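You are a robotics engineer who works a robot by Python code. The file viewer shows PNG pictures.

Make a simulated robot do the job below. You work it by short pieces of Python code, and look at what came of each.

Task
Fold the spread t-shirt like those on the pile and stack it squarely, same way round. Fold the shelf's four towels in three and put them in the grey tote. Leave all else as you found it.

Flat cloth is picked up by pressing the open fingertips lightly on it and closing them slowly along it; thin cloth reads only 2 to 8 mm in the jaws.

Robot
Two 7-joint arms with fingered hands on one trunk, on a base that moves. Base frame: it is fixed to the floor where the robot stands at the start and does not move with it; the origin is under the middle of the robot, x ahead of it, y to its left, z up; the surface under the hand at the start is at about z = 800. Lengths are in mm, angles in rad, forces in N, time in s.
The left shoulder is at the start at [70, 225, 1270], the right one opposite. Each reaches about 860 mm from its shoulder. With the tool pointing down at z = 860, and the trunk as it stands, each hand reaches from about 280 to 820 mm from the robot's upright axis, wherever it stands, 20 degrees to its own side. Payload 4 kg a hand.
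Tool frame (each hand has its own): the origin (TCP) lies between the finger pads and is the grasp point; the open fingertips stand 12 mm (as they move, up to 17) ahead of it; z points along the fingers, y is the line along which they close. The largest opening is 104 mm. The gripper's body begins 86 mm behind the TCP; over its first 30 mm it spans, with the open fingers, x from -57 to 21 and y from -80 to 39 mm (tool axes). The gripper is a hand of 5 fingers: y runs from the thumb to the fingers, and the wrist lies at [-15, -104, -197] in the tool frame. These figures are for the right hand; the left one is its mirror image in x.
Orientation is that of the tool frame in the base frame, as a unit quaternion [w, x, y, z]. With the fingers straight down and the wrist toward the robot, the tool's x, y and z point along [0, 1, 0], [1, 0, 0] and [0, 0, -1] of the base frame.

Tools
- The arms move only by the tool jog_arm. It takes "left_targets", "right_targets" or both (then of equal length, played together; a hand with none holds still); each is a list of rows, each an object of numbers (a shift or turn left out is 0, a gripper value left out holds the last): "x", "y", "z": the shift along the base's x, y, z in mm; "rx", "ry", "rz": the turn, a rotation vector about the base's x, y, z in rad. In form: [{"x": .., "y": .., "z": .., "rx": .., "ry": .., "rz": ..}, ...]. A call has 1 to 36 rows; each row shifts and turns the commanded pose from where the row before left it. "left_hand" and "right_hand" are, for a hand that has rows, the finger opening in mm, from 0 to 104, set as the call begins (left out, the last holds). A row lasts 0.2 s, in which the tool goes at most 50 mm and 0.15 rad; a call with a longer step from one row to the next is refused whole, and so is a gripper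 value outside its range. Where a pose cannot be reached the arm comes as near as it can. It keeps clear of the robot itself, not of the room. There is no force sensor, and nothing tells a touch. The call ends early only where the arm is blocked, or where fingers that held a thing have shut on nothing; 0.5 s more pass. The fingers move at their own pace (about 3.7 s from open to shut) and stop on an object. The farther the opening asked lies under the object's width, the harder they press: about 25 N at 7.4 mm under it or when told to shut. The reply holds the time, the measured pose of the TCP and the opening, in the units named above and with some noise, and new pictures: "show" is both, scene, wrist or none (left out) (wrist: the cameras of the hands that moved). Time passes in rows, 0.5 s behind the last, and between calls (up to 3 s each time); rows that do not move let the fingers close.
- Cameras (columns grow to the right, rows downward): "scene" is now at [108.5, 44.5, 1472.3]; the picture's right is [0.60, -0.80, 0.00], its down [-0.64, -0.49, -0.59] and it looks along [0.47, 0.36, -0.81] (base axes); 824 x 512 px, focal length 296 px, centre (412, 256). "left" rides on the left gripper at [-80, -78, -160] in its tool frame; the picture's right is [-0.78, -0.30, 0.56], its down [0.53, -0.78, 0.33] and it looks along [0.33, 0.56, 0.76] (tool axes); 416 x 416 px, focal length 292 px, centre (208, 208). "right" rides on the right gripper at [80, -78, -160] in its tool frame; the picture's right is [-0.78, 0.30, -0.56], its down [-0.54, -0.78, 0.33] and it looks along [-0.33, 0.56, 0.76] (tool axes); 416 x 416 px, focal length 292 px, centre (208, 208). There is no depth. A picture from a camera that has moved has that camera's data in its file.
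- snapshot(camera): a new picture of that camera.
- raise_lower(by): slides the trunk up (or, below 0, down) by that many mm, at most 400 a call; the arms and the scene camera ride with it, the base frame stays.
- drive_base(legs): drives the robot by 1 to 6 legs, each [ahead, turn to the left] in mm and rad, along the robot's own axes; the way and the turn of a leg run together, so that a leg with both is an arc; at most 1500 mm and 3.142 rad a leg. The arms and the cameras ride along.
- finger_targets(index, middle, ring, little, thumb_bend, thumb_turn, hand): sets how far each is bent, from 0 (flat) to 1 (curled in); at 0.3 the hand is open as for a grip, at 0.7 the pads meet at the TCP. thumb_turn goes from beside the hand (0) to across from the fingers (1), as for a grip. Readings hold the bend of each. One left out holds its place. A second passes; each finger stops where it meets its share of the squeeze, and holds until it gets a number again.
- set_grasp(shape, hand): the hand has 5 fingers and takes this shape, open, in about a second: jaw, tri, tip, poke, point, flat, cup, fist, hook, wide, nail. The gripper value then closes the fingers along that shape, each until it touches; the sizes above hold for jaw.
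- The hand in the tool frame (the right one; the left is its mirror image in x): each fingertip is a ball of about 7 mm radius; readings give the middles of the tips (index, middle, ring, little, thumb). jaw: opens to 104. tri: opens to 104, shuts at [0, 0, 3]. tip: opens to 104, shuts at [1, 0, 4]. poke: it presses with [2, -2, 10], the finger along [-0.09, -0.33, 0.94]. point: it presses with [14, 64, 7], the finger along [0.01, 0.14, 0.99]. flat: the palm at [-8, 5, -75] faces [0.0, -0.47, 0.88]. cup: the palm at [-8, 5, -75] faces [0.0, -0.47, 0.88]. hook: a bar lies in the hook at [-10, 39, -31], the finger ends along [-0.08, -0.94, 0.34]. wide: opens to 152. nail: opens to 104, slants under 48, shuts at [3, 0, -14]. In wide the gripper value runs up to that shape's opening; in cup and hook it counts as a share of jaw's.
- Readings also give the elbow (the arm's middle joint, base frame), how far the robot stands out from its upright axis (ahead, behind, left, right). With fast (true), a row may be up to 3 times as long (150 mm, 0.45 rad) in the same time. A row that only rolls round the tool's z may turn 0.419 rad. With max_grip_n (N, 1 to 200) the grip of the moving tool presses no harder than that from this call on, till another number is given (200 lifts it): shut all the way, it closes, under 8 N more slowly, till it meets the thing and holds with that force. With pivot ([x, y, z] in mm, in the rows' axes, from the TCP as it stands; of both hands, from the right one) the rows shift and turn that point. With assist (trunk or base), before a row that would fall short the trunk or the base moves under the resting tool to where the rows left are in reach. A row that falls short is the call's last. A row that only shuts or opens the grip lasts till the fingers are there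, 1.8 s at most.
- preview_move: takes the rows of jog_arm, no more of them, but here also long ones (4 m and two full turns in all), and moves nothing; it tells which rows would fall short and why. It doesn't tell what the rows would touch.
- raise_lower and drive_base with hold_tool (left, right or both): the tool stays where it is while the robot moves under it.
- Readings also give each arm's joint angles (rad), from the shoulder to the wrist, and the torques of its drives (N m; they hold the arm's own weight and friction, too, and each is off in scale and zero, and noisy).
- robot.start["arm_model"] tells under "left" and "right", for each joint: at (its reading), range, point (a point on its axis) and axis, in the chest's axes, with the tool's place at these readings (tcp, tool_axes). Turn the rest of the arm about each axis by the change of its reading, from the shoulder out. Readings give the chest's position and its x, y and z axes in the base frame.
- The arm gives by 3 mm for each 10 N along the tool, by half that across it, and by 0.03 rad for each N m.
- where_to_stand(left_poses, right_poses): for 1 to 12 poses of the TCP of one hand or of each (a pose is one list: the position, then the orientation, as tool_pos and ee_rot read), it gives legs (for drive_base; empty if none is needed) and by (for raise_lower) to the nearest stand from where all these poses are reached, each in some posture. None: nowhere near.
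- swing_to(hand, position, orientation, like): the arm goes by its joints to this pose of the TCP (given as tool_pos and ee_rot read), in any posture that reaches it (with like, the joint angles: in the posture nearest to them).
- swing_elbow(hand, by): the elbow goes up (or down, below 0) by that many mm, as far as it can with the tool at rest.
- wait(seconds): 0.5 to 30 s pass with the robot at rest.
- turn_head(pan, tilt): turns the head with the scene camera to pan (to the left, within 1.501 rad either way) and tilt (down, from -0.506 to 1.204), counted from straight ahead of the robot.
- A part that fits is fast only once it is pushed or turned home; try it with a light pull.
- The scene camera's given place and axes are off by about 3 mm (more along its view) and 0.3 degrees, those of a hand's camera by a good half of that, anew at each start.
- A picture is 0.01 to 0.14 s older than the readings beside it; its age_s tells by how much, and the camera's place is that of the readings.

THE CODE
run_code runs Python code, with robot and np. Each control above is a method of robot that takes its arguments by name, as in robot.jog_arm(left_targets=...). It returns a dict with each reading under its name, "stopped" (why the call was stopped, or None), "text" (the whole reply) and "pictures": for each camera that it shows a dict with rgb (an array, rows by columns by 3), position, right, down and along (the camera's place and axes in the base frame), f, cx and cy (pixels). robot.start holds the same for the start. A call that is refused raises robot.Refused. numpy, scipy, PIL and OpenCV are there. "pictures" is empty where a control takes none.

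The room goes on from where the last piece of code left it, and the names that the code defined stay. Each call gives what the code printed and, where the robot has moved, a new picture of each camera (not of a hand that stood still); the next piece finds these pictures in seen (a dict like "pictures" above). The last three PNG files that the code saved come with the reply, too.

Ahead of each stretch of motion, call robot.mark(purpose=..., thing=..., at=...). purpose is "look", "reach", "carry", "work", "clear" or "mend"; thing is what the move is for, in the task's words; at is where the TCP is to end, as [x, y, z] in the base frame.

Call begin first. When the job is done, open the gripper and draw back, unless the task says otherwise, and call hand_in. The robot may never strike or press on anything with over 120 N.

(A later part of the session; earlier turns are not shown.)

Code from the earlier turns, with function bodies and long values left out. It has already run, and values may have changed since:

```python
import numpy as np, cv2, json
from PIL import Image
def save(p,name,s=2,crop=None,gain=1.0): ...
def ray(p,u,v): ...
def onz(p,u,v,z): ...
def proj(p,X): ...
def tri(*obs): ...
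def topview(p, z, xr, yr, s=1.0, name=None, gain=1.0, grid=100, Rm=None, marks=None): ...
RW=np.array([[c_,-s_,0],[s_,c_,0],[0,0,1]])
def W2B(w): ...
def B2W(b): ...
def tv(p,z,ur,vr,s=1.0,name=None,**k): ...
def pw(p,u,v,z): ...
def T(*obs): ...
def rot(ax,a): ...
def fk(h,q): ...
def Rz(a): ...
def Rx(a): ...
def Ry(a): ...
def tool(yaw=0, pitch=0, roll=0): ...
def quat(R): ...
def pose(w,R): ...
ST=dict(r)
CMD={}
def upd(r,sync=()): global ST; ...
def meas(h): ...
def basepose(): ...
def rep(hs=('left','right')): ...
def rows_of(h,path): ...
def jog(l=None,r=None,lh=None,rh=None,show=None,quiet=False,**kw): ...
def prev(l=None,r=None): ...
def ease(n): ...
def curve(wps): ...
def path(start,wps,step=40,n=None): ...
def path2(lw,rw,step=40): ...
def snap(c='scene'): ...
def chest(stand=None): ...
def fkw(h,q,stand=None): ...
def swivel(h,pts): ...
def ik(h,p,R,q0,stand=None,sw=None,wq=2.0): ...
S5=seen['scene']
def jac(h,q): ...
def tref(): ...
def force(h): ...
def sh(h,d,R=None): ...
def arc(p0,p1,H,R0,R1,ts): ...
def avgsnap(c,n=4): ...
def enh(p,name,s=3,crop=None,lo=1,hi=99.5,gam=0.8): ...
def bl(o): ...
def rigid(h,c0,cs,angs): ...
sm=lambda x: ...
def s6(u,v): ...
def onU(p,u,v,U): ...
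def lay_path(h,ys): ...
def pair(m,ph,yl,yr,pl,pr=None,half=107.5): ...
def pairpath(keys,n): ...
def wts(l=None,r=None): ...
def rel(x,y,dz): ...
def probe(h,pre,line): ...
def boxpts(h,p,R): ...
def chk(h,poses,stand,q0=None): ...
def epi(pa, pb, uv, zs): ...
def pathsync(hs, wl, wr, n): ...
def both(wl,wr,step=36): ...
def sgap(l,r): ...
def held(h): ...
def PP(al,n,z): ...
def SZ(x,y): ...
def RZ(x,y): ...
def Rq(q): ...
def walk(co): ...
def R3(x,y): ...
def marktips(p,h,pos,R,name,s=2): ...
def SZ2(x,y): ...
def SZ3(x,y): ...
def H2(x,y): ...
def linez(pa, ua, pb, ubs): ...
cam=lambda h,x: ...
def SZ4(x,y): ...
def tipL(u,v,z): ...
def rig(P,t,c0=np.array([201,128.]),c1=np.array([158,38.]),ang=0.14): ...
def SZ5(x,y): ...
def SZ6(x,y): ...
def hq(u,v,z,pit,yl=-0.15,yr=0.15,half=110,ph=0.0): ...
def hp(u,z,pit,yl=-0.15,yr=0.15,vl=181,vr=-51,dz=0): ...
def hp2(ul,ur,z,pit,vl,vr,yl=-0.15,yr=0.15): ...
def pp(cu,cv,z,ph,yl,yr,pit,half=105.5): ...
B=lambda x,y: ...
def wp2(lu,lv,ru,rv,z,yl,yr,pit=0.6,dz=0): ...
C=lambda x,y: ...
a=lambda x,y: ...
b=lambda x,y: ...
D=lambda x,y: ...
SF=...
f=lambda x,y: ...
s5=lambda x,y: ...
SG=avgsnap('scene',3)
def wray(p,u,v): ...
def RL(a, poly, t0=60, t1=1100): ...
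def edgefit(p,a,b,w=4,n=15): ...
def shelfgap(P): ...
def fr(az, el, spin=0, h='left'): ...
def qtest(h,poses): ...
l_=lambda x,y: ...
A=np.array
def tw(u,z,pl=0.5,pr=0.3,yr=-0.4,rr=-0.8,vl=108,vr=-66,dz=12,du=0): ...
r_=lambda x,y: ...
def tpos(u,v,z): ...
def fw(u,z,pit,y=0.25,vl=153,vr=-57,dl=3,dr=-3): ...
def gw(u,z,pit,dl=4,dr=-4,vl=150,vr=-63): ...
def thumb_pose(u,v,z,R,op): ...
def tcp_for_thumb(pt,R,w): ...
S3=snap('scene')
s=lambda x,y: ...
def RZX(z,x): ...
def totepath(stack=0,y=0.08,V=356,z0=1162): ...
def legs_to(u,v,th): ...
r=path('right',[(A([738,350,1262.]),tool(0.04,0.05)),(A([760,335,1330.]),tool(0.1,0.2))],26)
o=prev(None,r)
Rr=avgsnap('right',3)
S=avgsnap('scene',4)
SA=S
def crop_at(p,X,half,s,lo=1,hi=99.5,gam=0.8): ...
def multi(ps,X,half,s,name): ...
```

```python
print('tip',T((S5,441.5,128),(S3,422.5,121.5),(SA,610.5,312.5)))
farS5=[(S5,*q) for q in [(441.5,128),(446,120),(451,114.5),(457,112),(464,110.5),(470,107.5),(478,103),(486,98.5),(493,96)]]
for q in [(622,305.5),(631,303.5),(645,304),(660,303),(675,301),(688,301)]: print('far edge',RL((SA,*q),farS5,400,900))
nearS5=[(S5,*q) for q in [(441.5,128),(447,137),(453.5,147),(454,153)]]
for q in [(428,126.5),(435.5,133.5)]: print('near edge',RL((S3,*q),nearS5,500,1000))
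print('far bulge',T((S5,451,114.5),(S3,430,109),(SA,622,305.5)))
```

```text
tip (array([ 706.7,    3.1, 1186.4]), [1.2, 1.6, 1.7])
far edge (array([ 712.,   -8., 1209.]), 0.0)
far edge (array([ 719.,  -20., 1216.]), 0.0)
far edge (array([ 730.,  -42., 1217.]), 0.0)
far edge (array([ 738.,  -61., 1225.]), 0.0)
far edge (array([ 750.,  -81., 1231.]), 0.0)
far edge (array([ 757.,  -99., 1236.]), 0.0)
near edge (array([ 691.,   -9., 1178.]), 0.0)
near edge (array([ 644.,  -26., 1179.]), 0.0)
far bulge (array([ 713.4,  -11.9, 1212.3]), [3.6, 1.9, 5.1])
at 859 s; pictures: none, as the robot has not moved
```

```python
b=basepose()
def RF(x,y,z,b=None):
    b=basepose() if b is None else b
    return A([b[0],b[1],0])+Rz(b[2])@A([x,y,z],float)
q0=A(ST['left_joint angles'])
for tgt,Rt in [(RF(580,200,1340),tool(b[2]-0.2,0.7)),(RF(620,180,1400),tool(b[2]-0.2,1.0))]:
    q1,e,pts=ik('left',tgt,Rt,A([0.8,0.4,-0.55,2.0,0.2,-1.3,0.45]))
    print(tgt.round(),e,q1.round(2))
    for t in np.linspace(0,1,9):
        p_,R_,pts=fkw('left',q0+(q1-q0)*t)
        print('  ',p_.round(),'cam',cam('left',(p_,R_)).round(),'elb',pts[3].round())
```

```text
[ 476.  551. 1340.] 0.02404201160669111 [ 0.49  0.63 -0.25  2.26  0.38 -1.16  0.48]
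   [ 450.  569. 1319.] cam [ 441.  414. 1437.] elb [ 157.  440. 1169.]
   [ 447.  607. 1429.] cam [ 413.  422. 1482.] elb [ 145.  454. 1171.]
   [ 431.  587. 1531.] cam [ 379.  401. 1501.] elb [ 132.  468. 1174.]
   [ 425.  522. 1593.] cam [ 352.  374. 1489.] elb [ 120.  480. 1179.]
   [ 441.  447. 1596.] cam [ 333.  359. 1459.] elb [ 107.  493. 1184.]
   [ 473.  402. 1547.] cam [ 321.  360. 1432.] elb [  94.  505. 1190.]
   [ 502.  409. 1469.] cam [ 318.  370. 1417.] elb [  80.  516. 1196.]
   [ 507.  466. 1393.] cam [ 330.  387. 1412.] elb [  67.  526. 1204.]
   [ 476.  551. 1340.] cam [ 352.  418. 1412.] elb [  54.  536. 1212.]
[ 521.  555. 1400.] 0.02358510823744274 [ 0.54  0.53 -0.29  2.17  0.17 -0.89  0.51]
   [ 450.  569. 1319.] cam [ 441.  414. 1437.] elb [ 157.  440. 1169.]
   [ 444.  609. 1425.] cam [ 417.  425. 1482.] elb [ 149.  452. 1171.]
   [ 425.  596. 1526.] cam [ 387.  406. 1504.] elb [ 140.  463. 1174.]
   [ 418.  538. 1593.] cam [ 365.  378. 1495.] elb [ 132.  473. 1178.]
   [ 435.  468. 1609.] cam [ 352.  361. 1468.] elb [ 123.  484. 1182.]
   [ 472.  421. 1576.] cam [ 347.  359. 1440.] elb [ 114.  494. 1187.]
   [ 513.  423. 1514.] cam [ 349.  369. 1423.] elb [ 105.  503. 1192.]
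   [ 534.  473. 1448.] cam [ 361.  386. 1418.] elb [  95.  513. 1197.]
   [ 521.  555. 1400.] cam [ 384.  417. 1421.] elb [  86.  522. 1203.]
at 859 s; pictures: none, as the robot has not moved
```

```python
robot.mark(purpose='reach',thing='orange towel',at=list(W2B([700,-21,1200])))
tgt,Rt=RF(610,170,1430),tool(b[2]-0.25,1.05)
q1,e,pts=ik('left',tgt,Rt,A([0.8,0.4,-0.55,2.0,0.2,-1.3,0.45]));print(q1.round(2),e)
try:
    o=robot.swing_to(hand='left',position=[float(x) for x in W2B(tgt)],orientation=[float(x) for x in quat(RW@Rt)],like=[float(x) for x in q1])
    upd(o,('left',));rep()
    o=robot.drive_base(legs=[[-163.0,-0.56]]);upd(o,('left','right'));rep()
    S=avgsnap('scene',3);SB=S;save(S,'s.png',2)
except robot.Refused as ex: print(ex)
```

```text
[ 0.58  0.53 -0.28  2.2   0.23 -0.88  0.49] 0.02369343241217754
t 864.2 stop None base [92.28 71.9   0.56] chest z 1438.4
  left [ 517.6  542.1 1429.8] err [0. 0. 0.] [0. 0. 0.] w 41.1 elb [  24.  628. 1447.] q [ 1.63  1.1  -1.64  2.2  -0.18 -0.85  1.72] tq [11.5  0.   7.1 -0.3 -0.8 -0.1 -0. ]
  right [ 760.6  333.4 1330.4] err [ 0.6 -1.6  0.4] [-0.     0.004 -0.004] w 35.7 elb [ 540.   73. 1314.] q [ 1.13  0.06 -0.55  1.36 -0.07 -1.79  0.81] tq [14.6 -1.3  3.8  3.6 -0.6  0.8 -0.1]
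t 866.8 stop None base [-5.690e+01  2.258e+01  1.000e-02] chest z 1438.4
  left [ 550.5  202.5 1430.2] err [0. 0. 0.] [0. 0. 0.] w 41.1 elb [ 176.  537. 1446.] q [ 1.62  1.1  -1.64  2.2  -0.18 -0.86  1.72] tq [11.3 -0.6  6.9  0.2 -0.8 -0.2  0. ]
  right [ 647.  -101.9 1331. ] err [0. 0. 0.] [0. 0. 0.] w 35.7 elb [ 323. -208. 1313.] q [ 1.13  0.07 -0.56  1.37 -0.07 -1.79  0.81] tq [14.  -0.8  3.9  3.6 -0.5  0.8 -0. ]
at 867 s; pictures: scene, right, left, s.png
```

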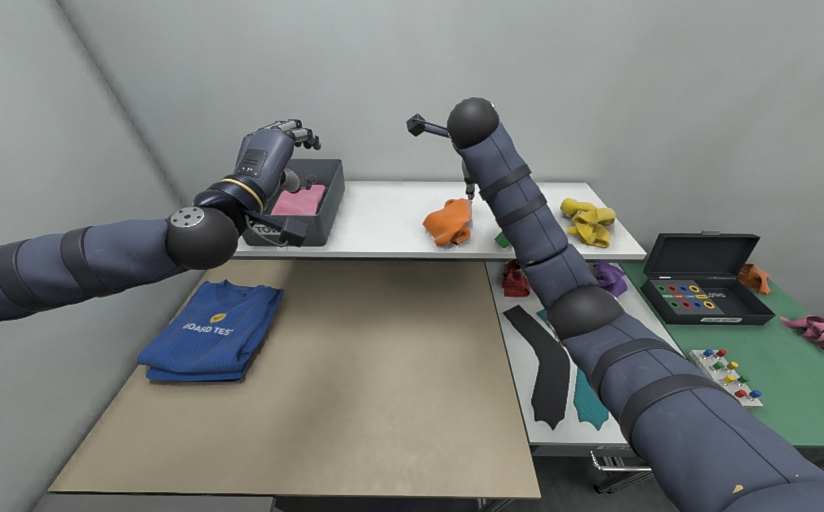

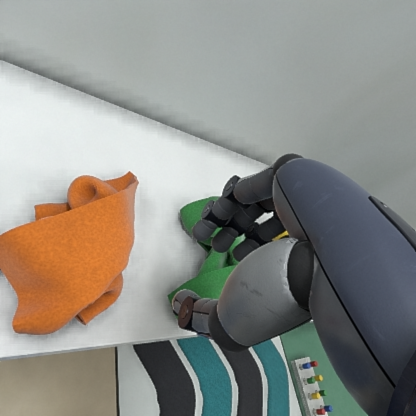

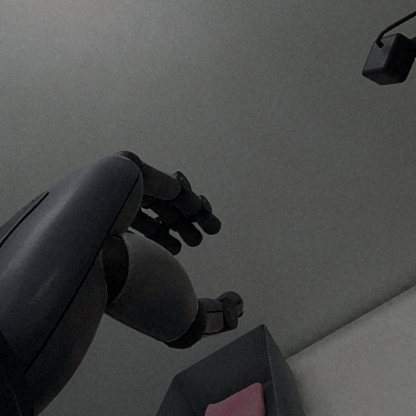

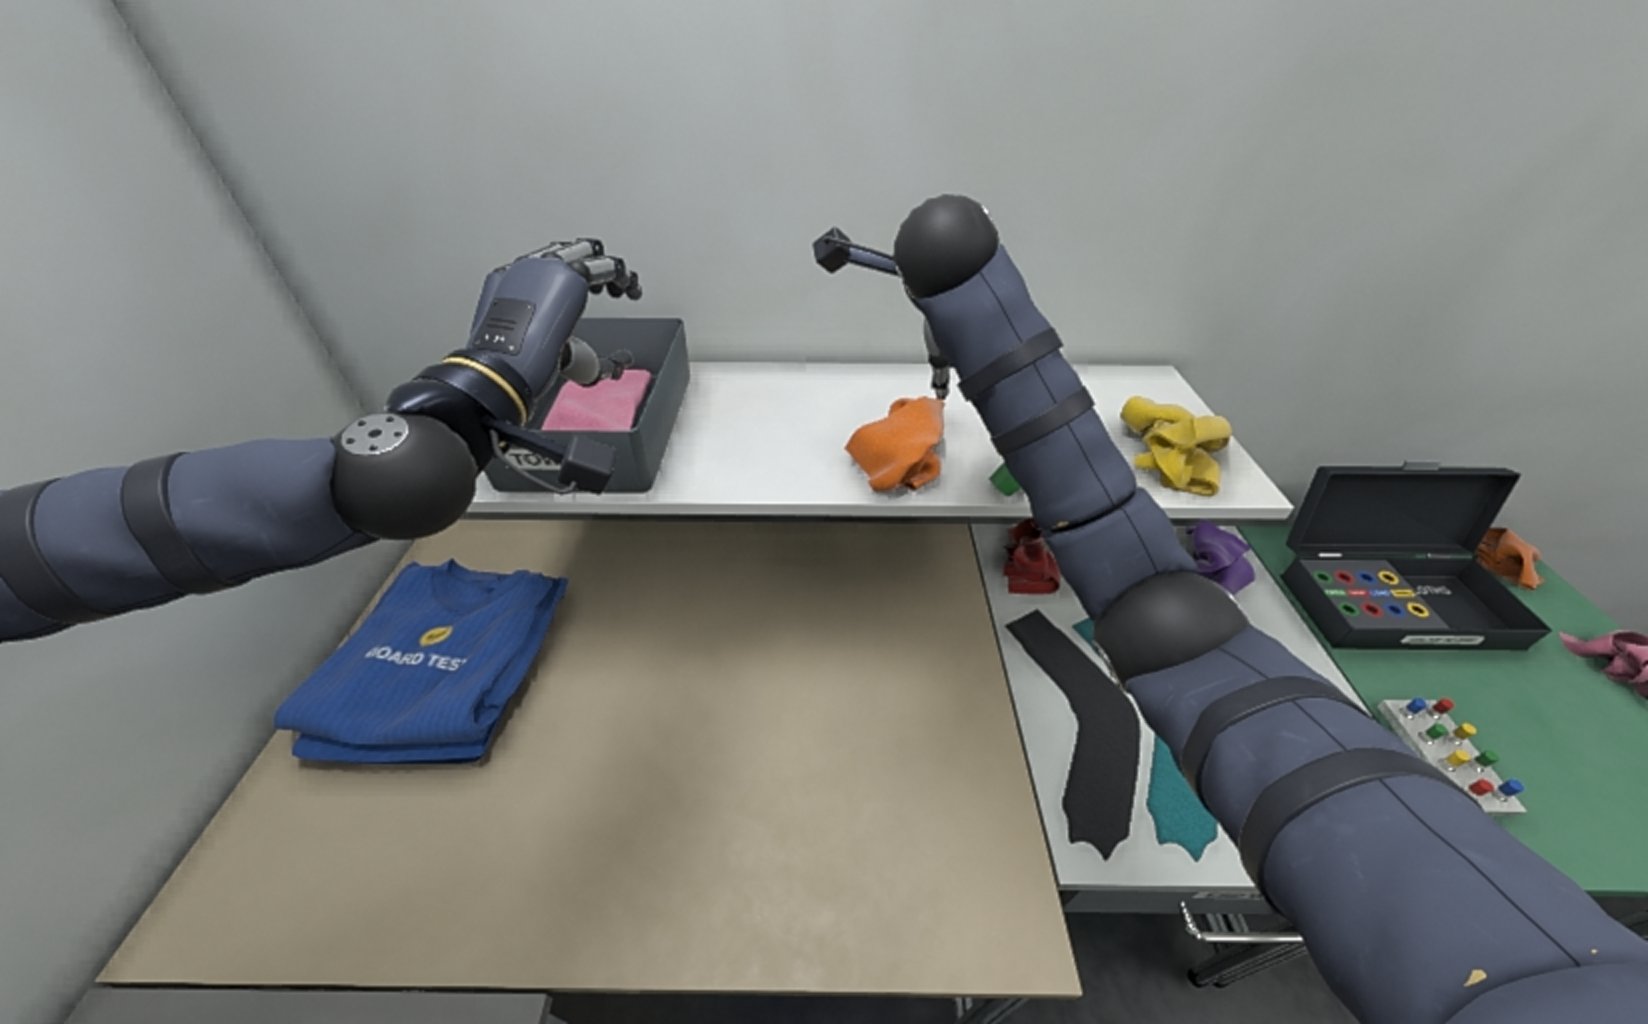

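```python
Rr=avgsnap('right',4);RB=Rr
save(Rr,'r.png',5,(0,150,190,350),gain=1.1)
tv(Rr,1210,(610,860),(-200,50),4,'t.png')
```

```text
at 867 s; pictures: r.png, t.png
```

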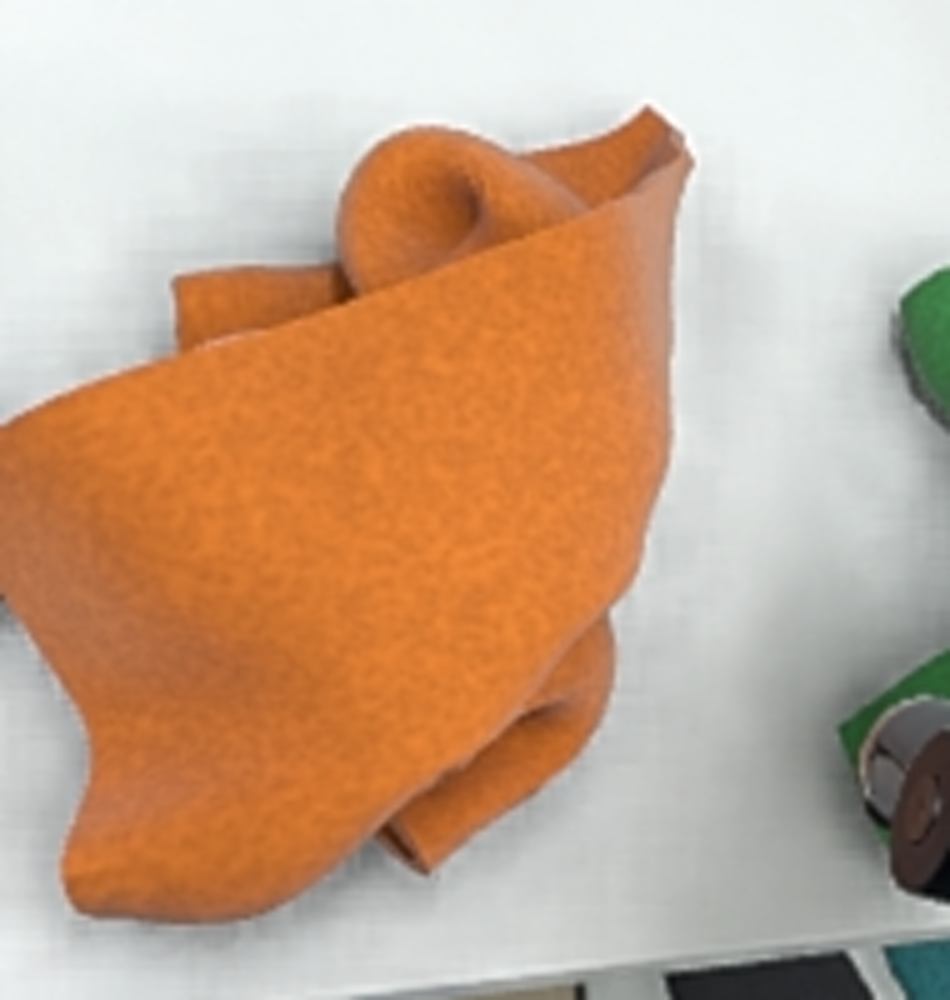

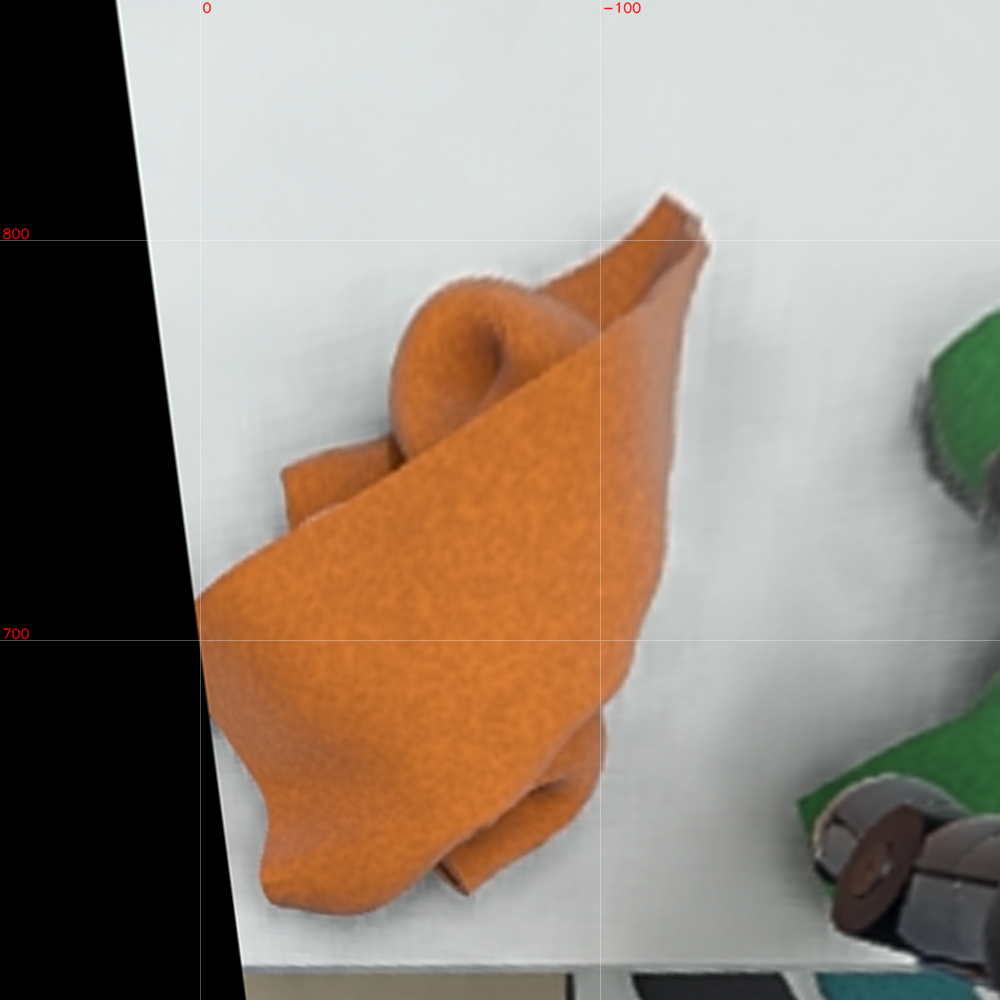

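```python
multi([SB,RB],[690,-20,1190],40,9,'m.png')
print('tip',T((S5,441.5,128),(S3,422.5,121.5),(SA,610.5,312.5),(SB,422.5,222.5)))
for q in [(0,270),(9,281),(17,294),(18,305),(13,323)]: print('near',RL((RB,*q),nearS5,150,600))
for q in [(0,235),(15,227),(36,220),(70,210),(117,192)]: print('far',RL((RB,*q),farS5,150,600))
print('low corner',[pw(RB,35,205,z) for z in (1165,1180,1195)],[np.round(proj(SA,W2B(pw(RB,35,205,z)))) for z in (1165,1180,1195)])
```

```text
(392, 187) [  77.   26. 1655.]
(0, 229) [ 585.   18. 1473.]
tip (array([ 708.3,    3.4, 1186.4]), [0.3, 1.9, 2.4, 2.7])
near (array([ 689.,   -4., 1188.]), 0.0)
near (array([ 682.,  -12., 1180.]), 0.0)
near (array([ 672.,  -20., 1176.]), 0.0)
near (array([ 661.,  -21., 1182.]), 0.0)
near (array([ 643.,  -17., 1199.]), 0.0)
far (array([ 722.,    0., 1186.]), 0.0)
far (array([ 723.,   -8., 1202.]), 0.0)
far (array([ 727.,  -22., 1212.]), 0.1)
far (array([ 741.,  -49., 1215.]), 0.0)
far (array([ 763.,  -91., 1228.]), 0.0)
low corner [array([ 770.4,  -27. , 1165. ]), array([ 761.3,  -24.8, 1180. ]), array([ 752.3,  -22.6, 1195. ])] [array([625., 303.]), array([627., 301.]), array([629., 299.])]
at 867 s; pictures: m.png
```

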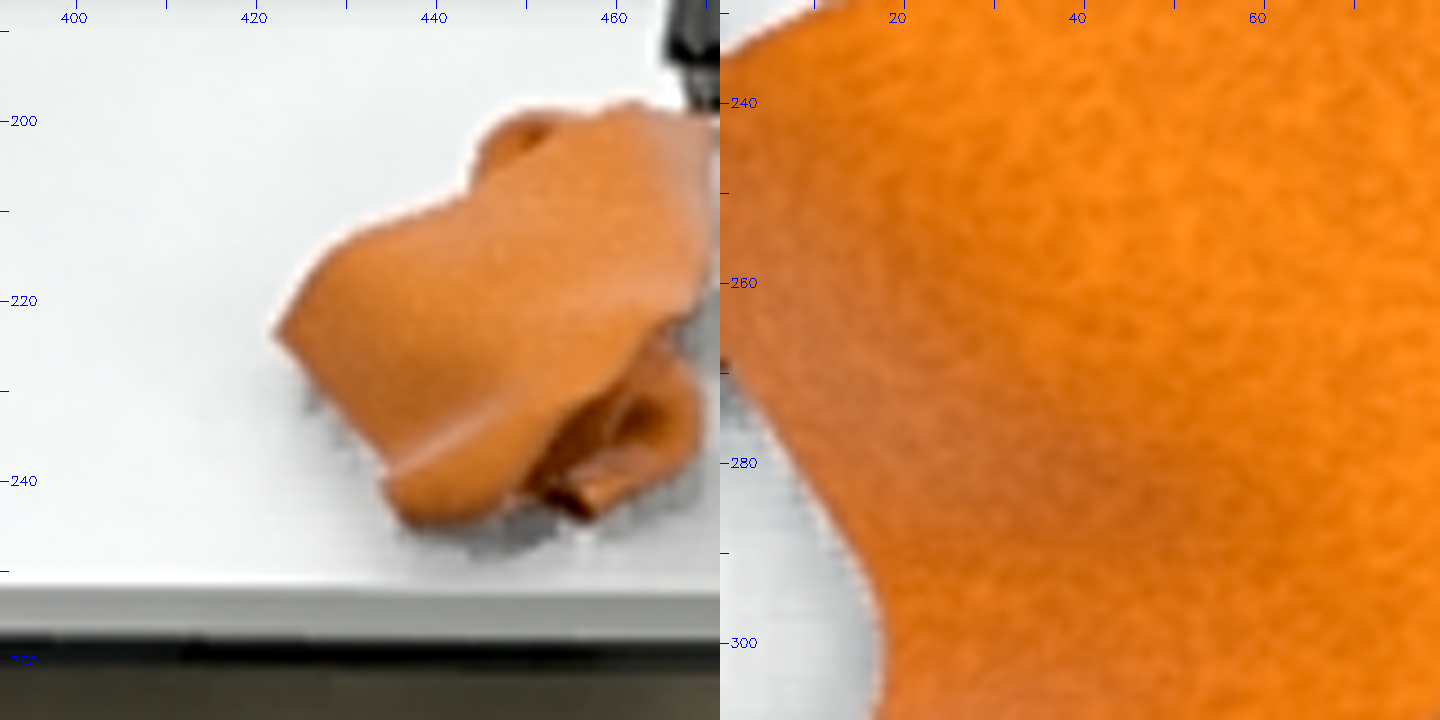

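```python
Rg=tool(-1.0,0.7)
gp,_=thumb_pose(683,0,1171,Rg,44);print(gp.round())
pre=gp+A([-12,18,50.])
l,r=both([(A([620,90,1320.]),tool(-0.7,0.85)),(pre,Rg)],[(A([520,-200,1340.]),tool(-0.1,0.4)),(A([420,-270,1320.]),tool(0.3,0.55))],42)
print(len(l),qtest('left',l),qtest('right',r),min(np.linalg.norm(cam('left',a)-cam('right',b_)) for a,b_ in zip(l,r)).round(),min(sgap(l,r)))
o=prev(l,r)
if 'every row' in o['text']:
    jog(l,r,lh=44)
    S=avgsnap('scene',3);L=avgsnap('left',4);multi([S],[690,-20,1190],60,7,'s.png');enh(L,'l.png',2)
    print('tip in L',np.round(proj(L,W2B([708,3,1186])),1))
```

```text
[ 695.  -18. 1193.]
9 (0.0, array([ 1.37,  0.33, -1.56,  0.95, -0.34,  0.38,  1.72])) (0.0, array([ 0.15,  0.59,  0.42,  2.42,  0.93, -1.4 ,  0.05])) 230.0 85
every row is in reach
left fingertips at the last pose, as now bent (base frame): [[645.0, 247.0, 1257.0], [655.0, 261.0, 1257.0], [663.0, 276.0, 1261.0], [665.0, 291.0, 1271.0], [613.0, 276.0, 1222.0]]
right fingertips at the last pose, as now bent (base frame): [[506.0, -66.0, 1329.0], [516.0, -80.0, 1330.0], [526.0, -94.0, 1332.0], [532.0, -107.0, 1344.0], [477.0, -98.0, 1304.0]]
t 869.7 stop None base [-5.690e+01  2.258e+01  1.000e-02] chest z 1438.2
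  left [ 6.829e+02 -2.000e-01  1.242e+03] err [ 0.1  0.1 -0.6] [ 0.001 -0.006  0.002] w 44.2 elb [ 322.  344. 1373.] q [ 1.36  0.34 -1.54  0.96 -0.39  0.37  1.74] tq [19.2  0.6  6.2  1.1  0.5 -0.3  0. ]
  right [ 420.5 -270.3 1319.6] err [ 0.5 -0.3 -0.4] [-0.001  0.002  0.003] w 35.7 elb [  50. -434. 1207.] q [ 0.05  0.77  0.4   2.41  0.97 -1.24  0.16] tq [ 5.1  6.6  5.   1.7 -0.1  1.4 -0.1]
(372, 167) [  77.   26. 1655.]
tip in L [237.5 320.6]
at 870 s; pictures: scene, right, left, s.png, l.png
```

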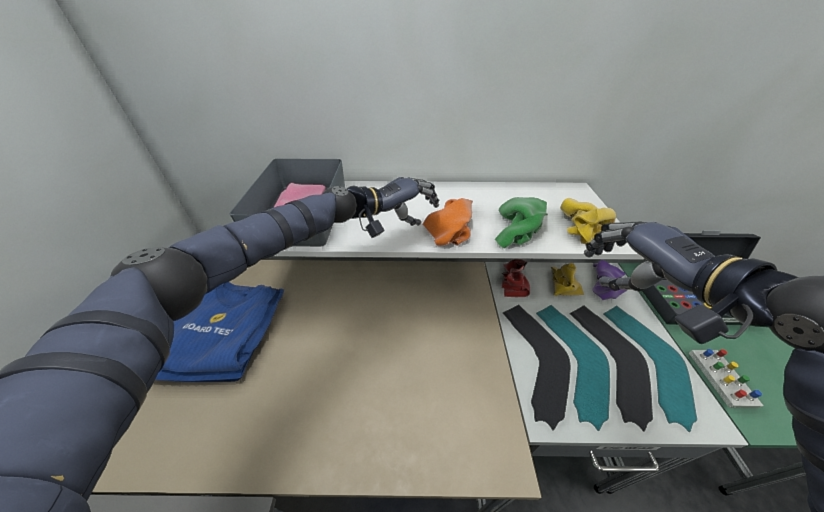

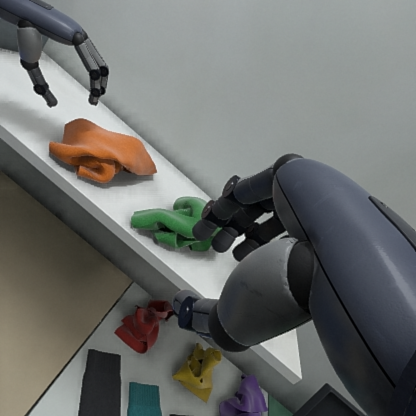

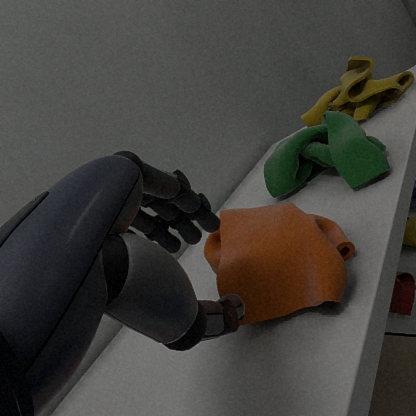

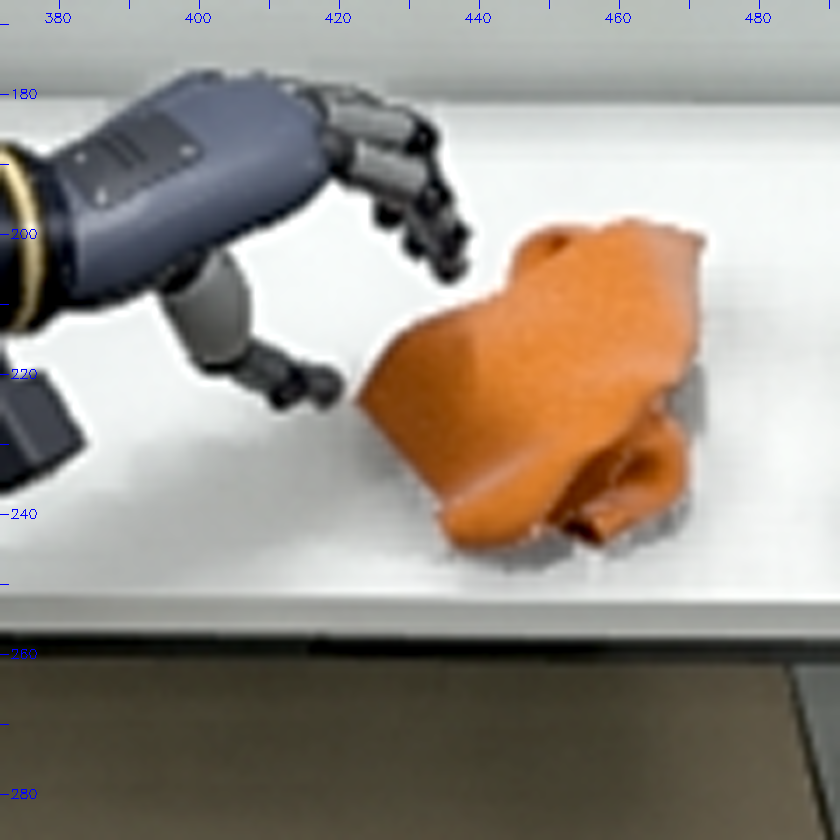

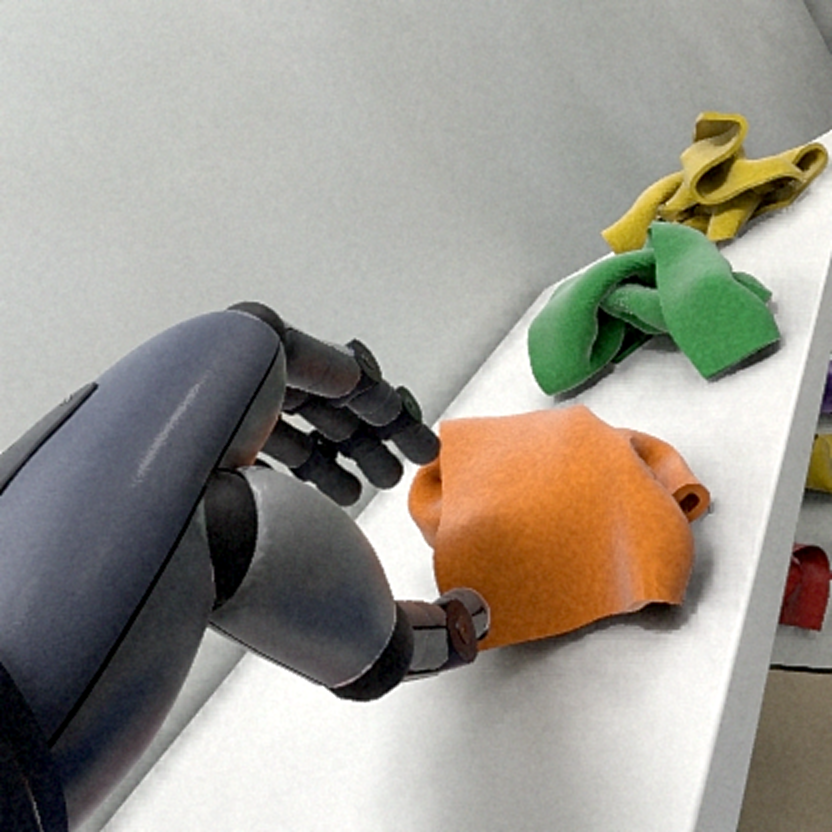

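```python
LB=L;SC=S;RC=avgsnap('right',4)
nearS=[(S,*q) for q in [(422.7,223.5),(428.5,230.5),(434.5,238)]]
for q in [(241,325),(260,321),(280,316),(300,308),(322,302)]: print(q,RL((L,*q),nearS,120,400),RL((L,*q),[(RB,0,270),(RB,9,281),(RB,17,294),(RB,18,305),(RB,13,323)],120,400))
```

```text
(241, 325) (array([ 714.,    0., 1177.]), 0.0) (array([ 702.,    6., 1186.]), 19.1)
(260, 321) (array([ 704.,   -9., 1171.]), 0.0) (array([ 694.,   -3., 1179.]), 2.1)
(280, 316) (array([ 691.,  -18., 1166.]), 0.0) (array([ 684.,  -14., 1172.]), 0.1)
(300, 308) (array([ 674.,  -25., 1168.]), 0.0) (array([ 669.,  -21., 1173.]), 0.0)
(322, 302) (array([ 649.,  -23., 1176.]), 2.8) (array([ 646.,  -20., 1180.]), 2.2)
at 870 s; pictures: none, as the robot has not moved
```

```python
Rg=tool(-1.0,0.78)
p1=thumb_pose(680,13,1176,Rg,62);p2=thumb_pose(685,5,1169,Rg,62);p3=thumb_pose(693,-7,1168.5,Rg,62)
l=path('left',[p1,p2,p3],14)
print(len(l),p3[0].round(),[round(shelfgap(boxpts('left',*x))) for x in l])
o=prev(l,None)
if 'every row' in o['text']:
    jog(l,None,lh=62)
    S=snap('scene');L=avgsnap('left',3);multi([S],[690,-20,1190],50,8,'s.png');enh(L,'l.png',4,(150,170,380,390))
    f=A(ST['left_fingertips']);p_,R_=meas('left');print((p_+f@R_.T).round())
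```

```text
6 [ 707.  -29. 1198.] [78, 63, 47, 34, 33, 33]
every row is in reach
left fingertips at the last pose, as now bent (base frame): [[679.0, 230.0, 1216.0], [689.0, 244.0, 1216.0], [696.0, 259.0, 1219.0], [699.0, 275.0, 1229.0], [647.0, 259.0, 1175.0]]
t 871.4 stop None base [-5.690e+01  2.258e+01  1.000e-02] chest z 1438.2
  left [ 706.7  -29.5 1198.5] err [-0.6 -0.3  0.4] [0.005 0.001 0.002] w 60.6 elb [ 322.  273. 1329.] q [ 1.22  0.12 -1.32  0.59 -0.35  0.54  1.47] tq [17.9 -0.5  3.3  2.8  0.3 -0.   0. ]
(382, 177) [  77.   26. 1655.]
[[ 718.  -58. 1222.]
 [ 732.  -49. 1223.]
 [ 744.  -37. 1224.]
 [ 754.  -24. 1235.]
 [ 693.   -8. 1170.]]
at 871 s; pictures: scene, left, s.png, l.png
```

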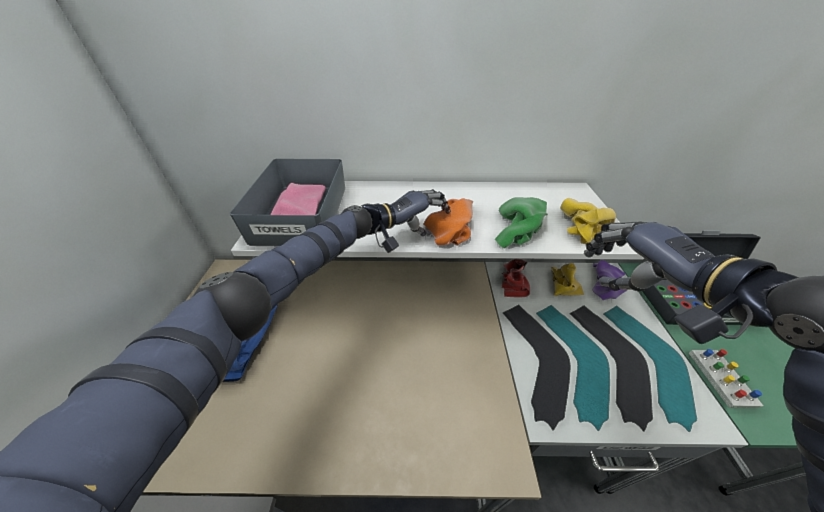

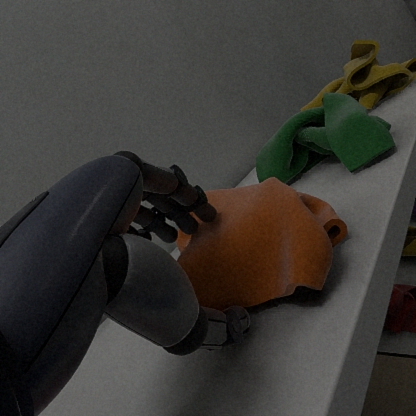

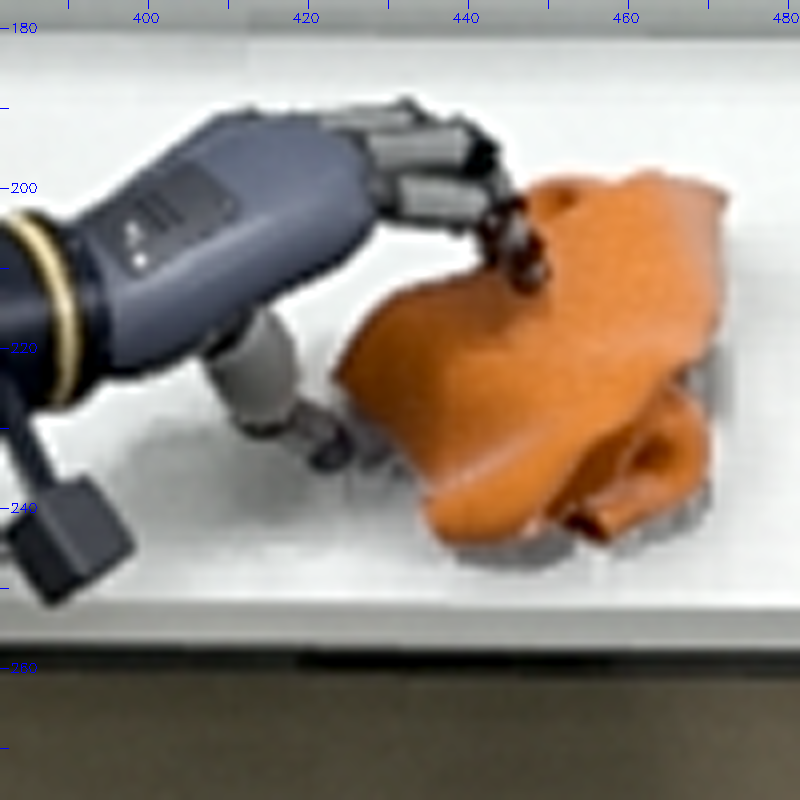

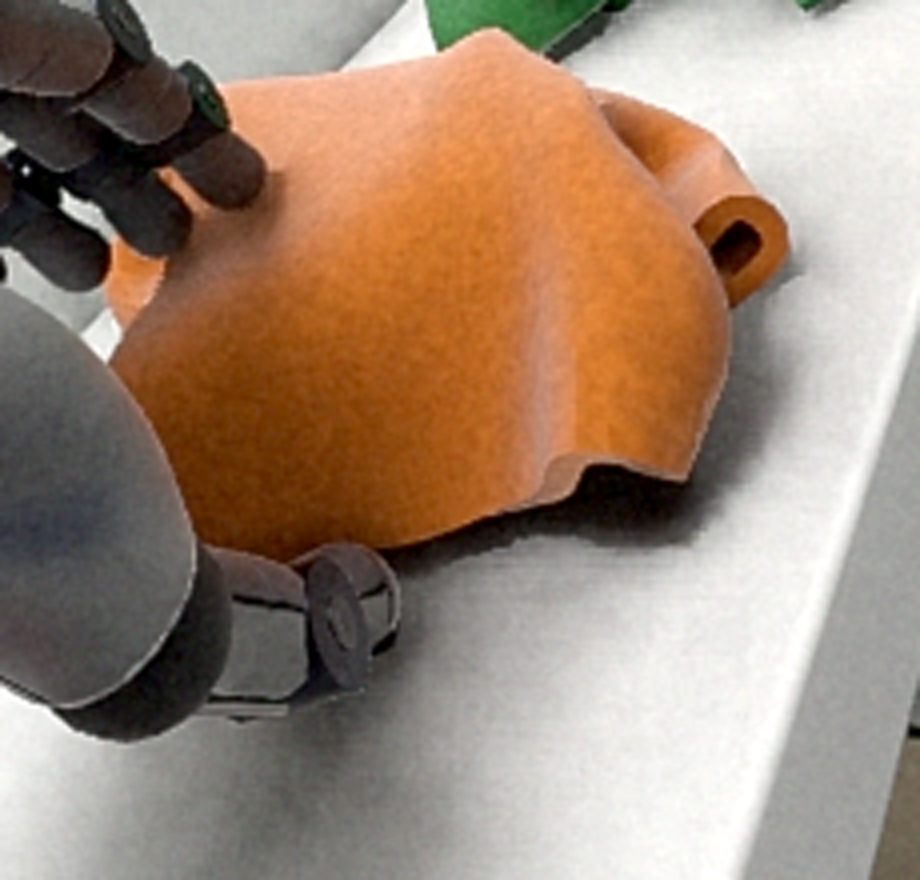

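```python
p_,R_=CMD['left']
rows=[(p_+A([-1,0.5,0])*k,R_) for k in (0,1,2,3,4)]+[(p_+A([-4,2,0]),R_)]*2
jog(rows,None,lh=0)
print(ST['left_fingertips'],held('left'))
S=snap('scene');L=avgsnap('left',3);multi([S],[690,-20,1190],50,8,'s.png');enh(L,'l.png',4,(150,170,380,390));Rr=snap('right');multi([Rr],[690,-20,1190],70,6,'r.png')
```

```text
t 875.5 stop None base [-5.690e+01  2.258e+01  1.000e-02] chest z 1438.2
  left [ 703.7  -26.9 1197.6] err [ 0.5  0.2 -0.5] [0.004 0.    0.005] w 0.0 elb [ 321.  281. 1326.] q [ 1.21  0.14 -1.33  0.64 -0.36  0.52  1.47] tq [18.8 -1.2  4.5  2.3  0.5  0.2 -0. ]
[[-7.4, 4.9, 5.1], [10.0, 4.7, 3.5], [27.8, -1.6, -0.1], [43.3, 2.0, -12.3], [-0.5, -12.8, 4.1]] True
(382, 177) [  78.   26. 1655.]
(2, 63) [ 254. -238. 1416.]
at 876 s; pictures: scene, left, s.png, l.png, r.png
```

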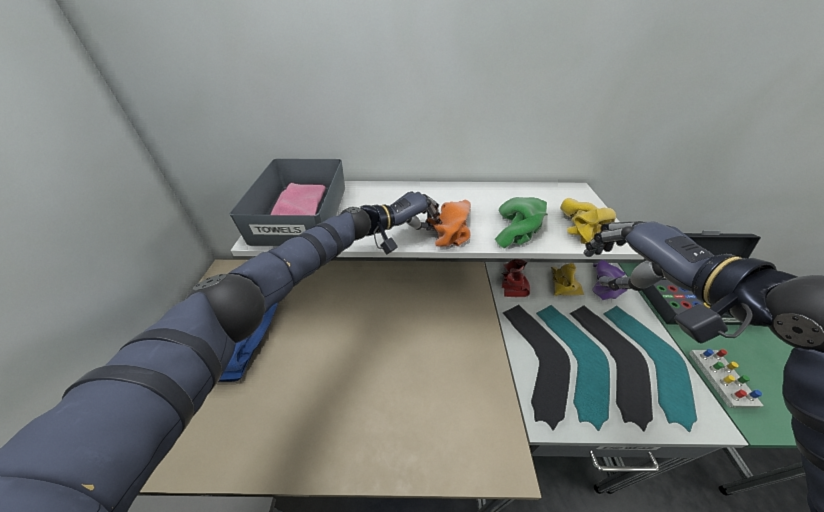

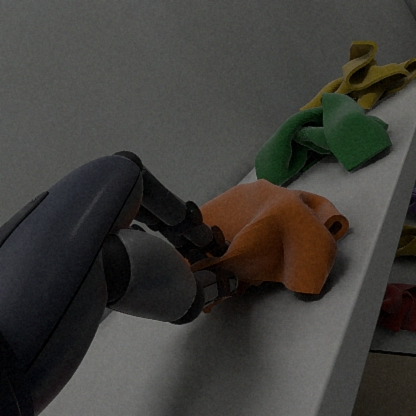

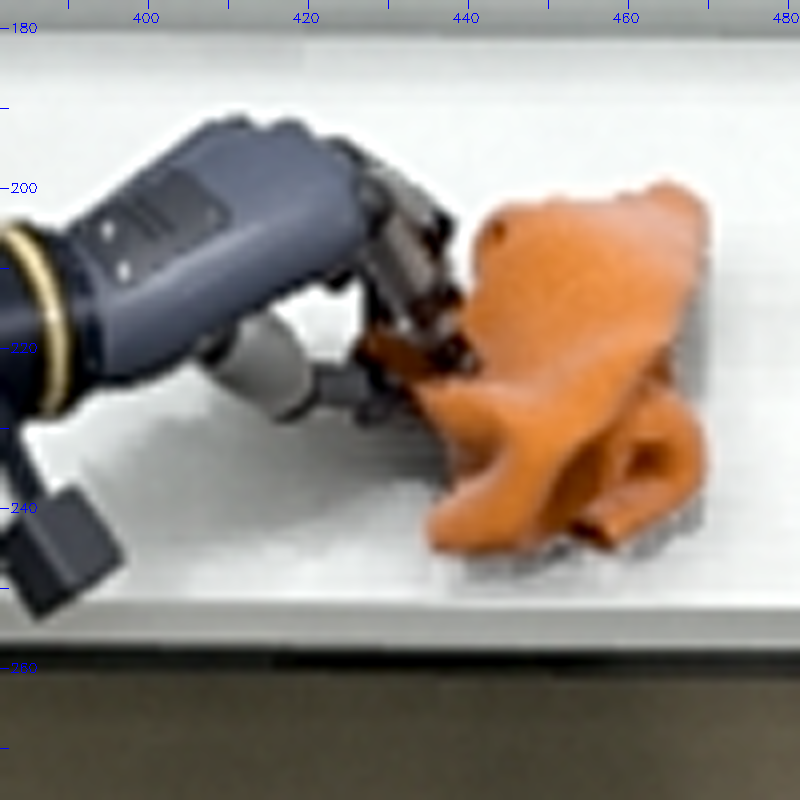

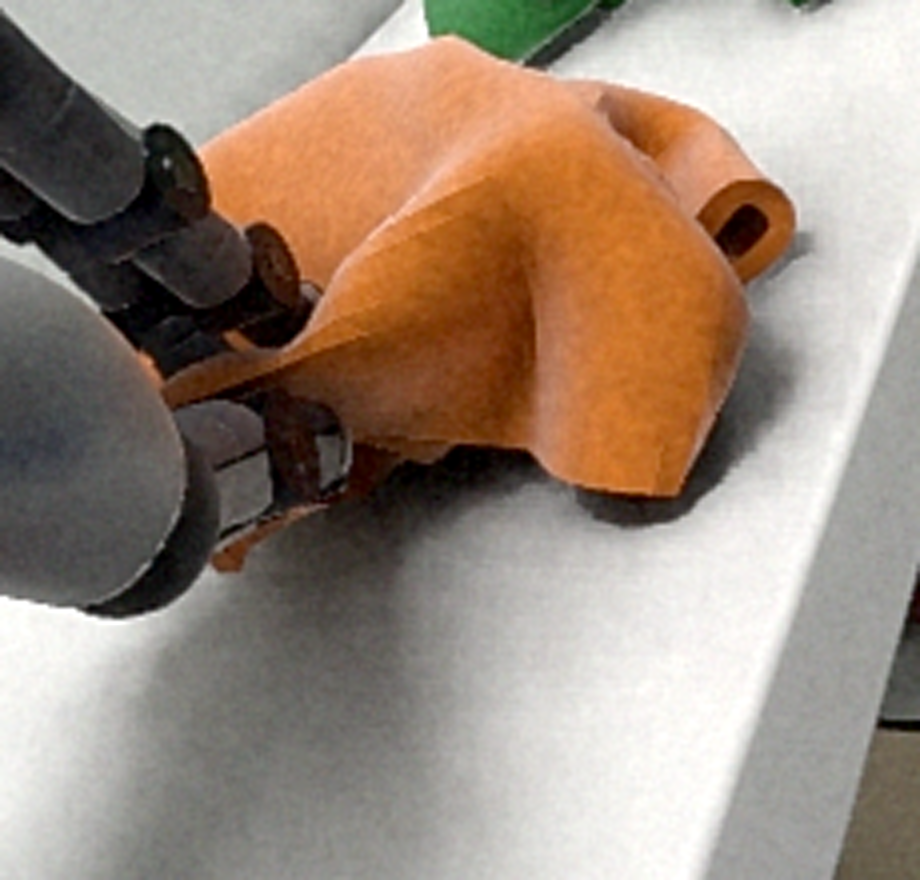

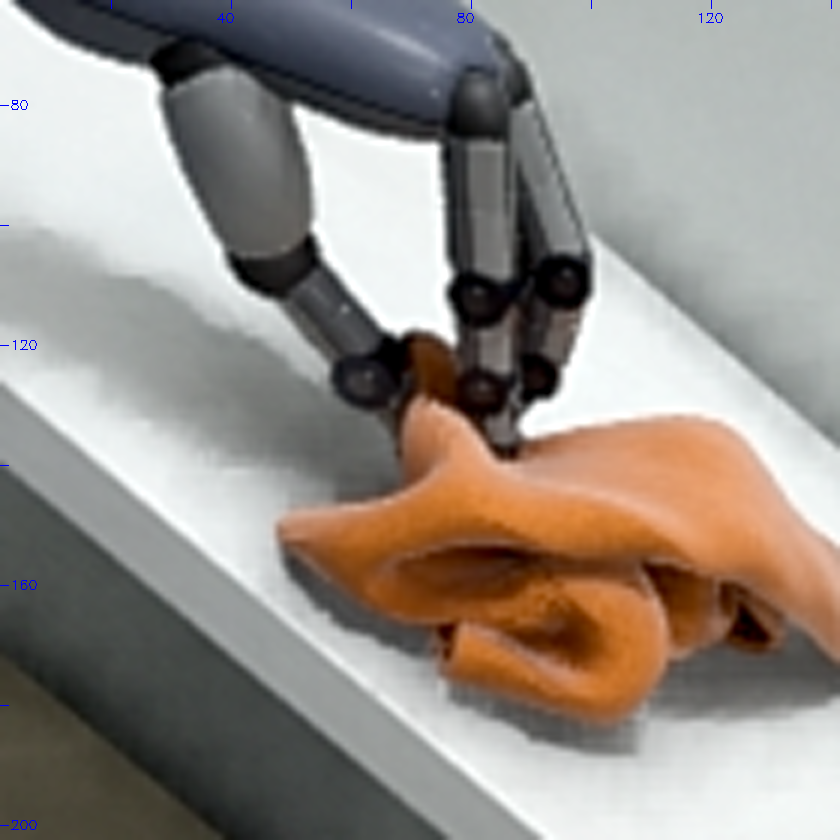

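```python
robot.mark(purpose='carry',thing='orange towel',at=list(W2B([380,90,1220])))
l=path('left',[(A([695,-15,1270.]),tool(-0.9,0.72)),(A([640,20,1385.]),tool(-0.7,0.7)),(A([530,90,1430.]),tool(-0.45,0.7))],32)
print(len(l),qtest('left',l))
o=prev(l,None)
if 'every row' in o['text']:
    jog(l,None)
    print(held('left'))
    S=snap('scene');L=snap('left');Rr=snap('right');save(S,'s.png',4,(280,80,560,330));enh(L,'l.png',2);save(Rr,'r.png',2)
```

```text
13 (0.0, array([ 2.45,  0.62, -2.36,  2.11,  0.28, -0.62,  2.05]))
every row is in reach
left fingertips at the last pose, as now bent (base frame): [[460.0, 282.0, 1429.0], [460.0, 299.0, 1429.0], [454.0, 317.0, 1429.0], [450.0, 332.0, 1440.0], [446.0, 288.0, 1418.0]]
t 878.6 stop None base [-5.690e+01  2.258e+01  1.000e-02] chest z 1438.8
  left [ 530.2   89.5 1429.8] err [ 0.2 -0.5 -0.2] [ 0.006 -0.001  0.002] w 0.0 elb [ 205.  446. 1622.] q [ 2.37  0.67 -2.26  2.11  0.34 -0.66  1.91] tq [12.4 -2.5  5.8 -4.  -0.6 -0.4  0. ]
True
at 879 s; pictures: scene, left, s.png, l.png, r.png
```

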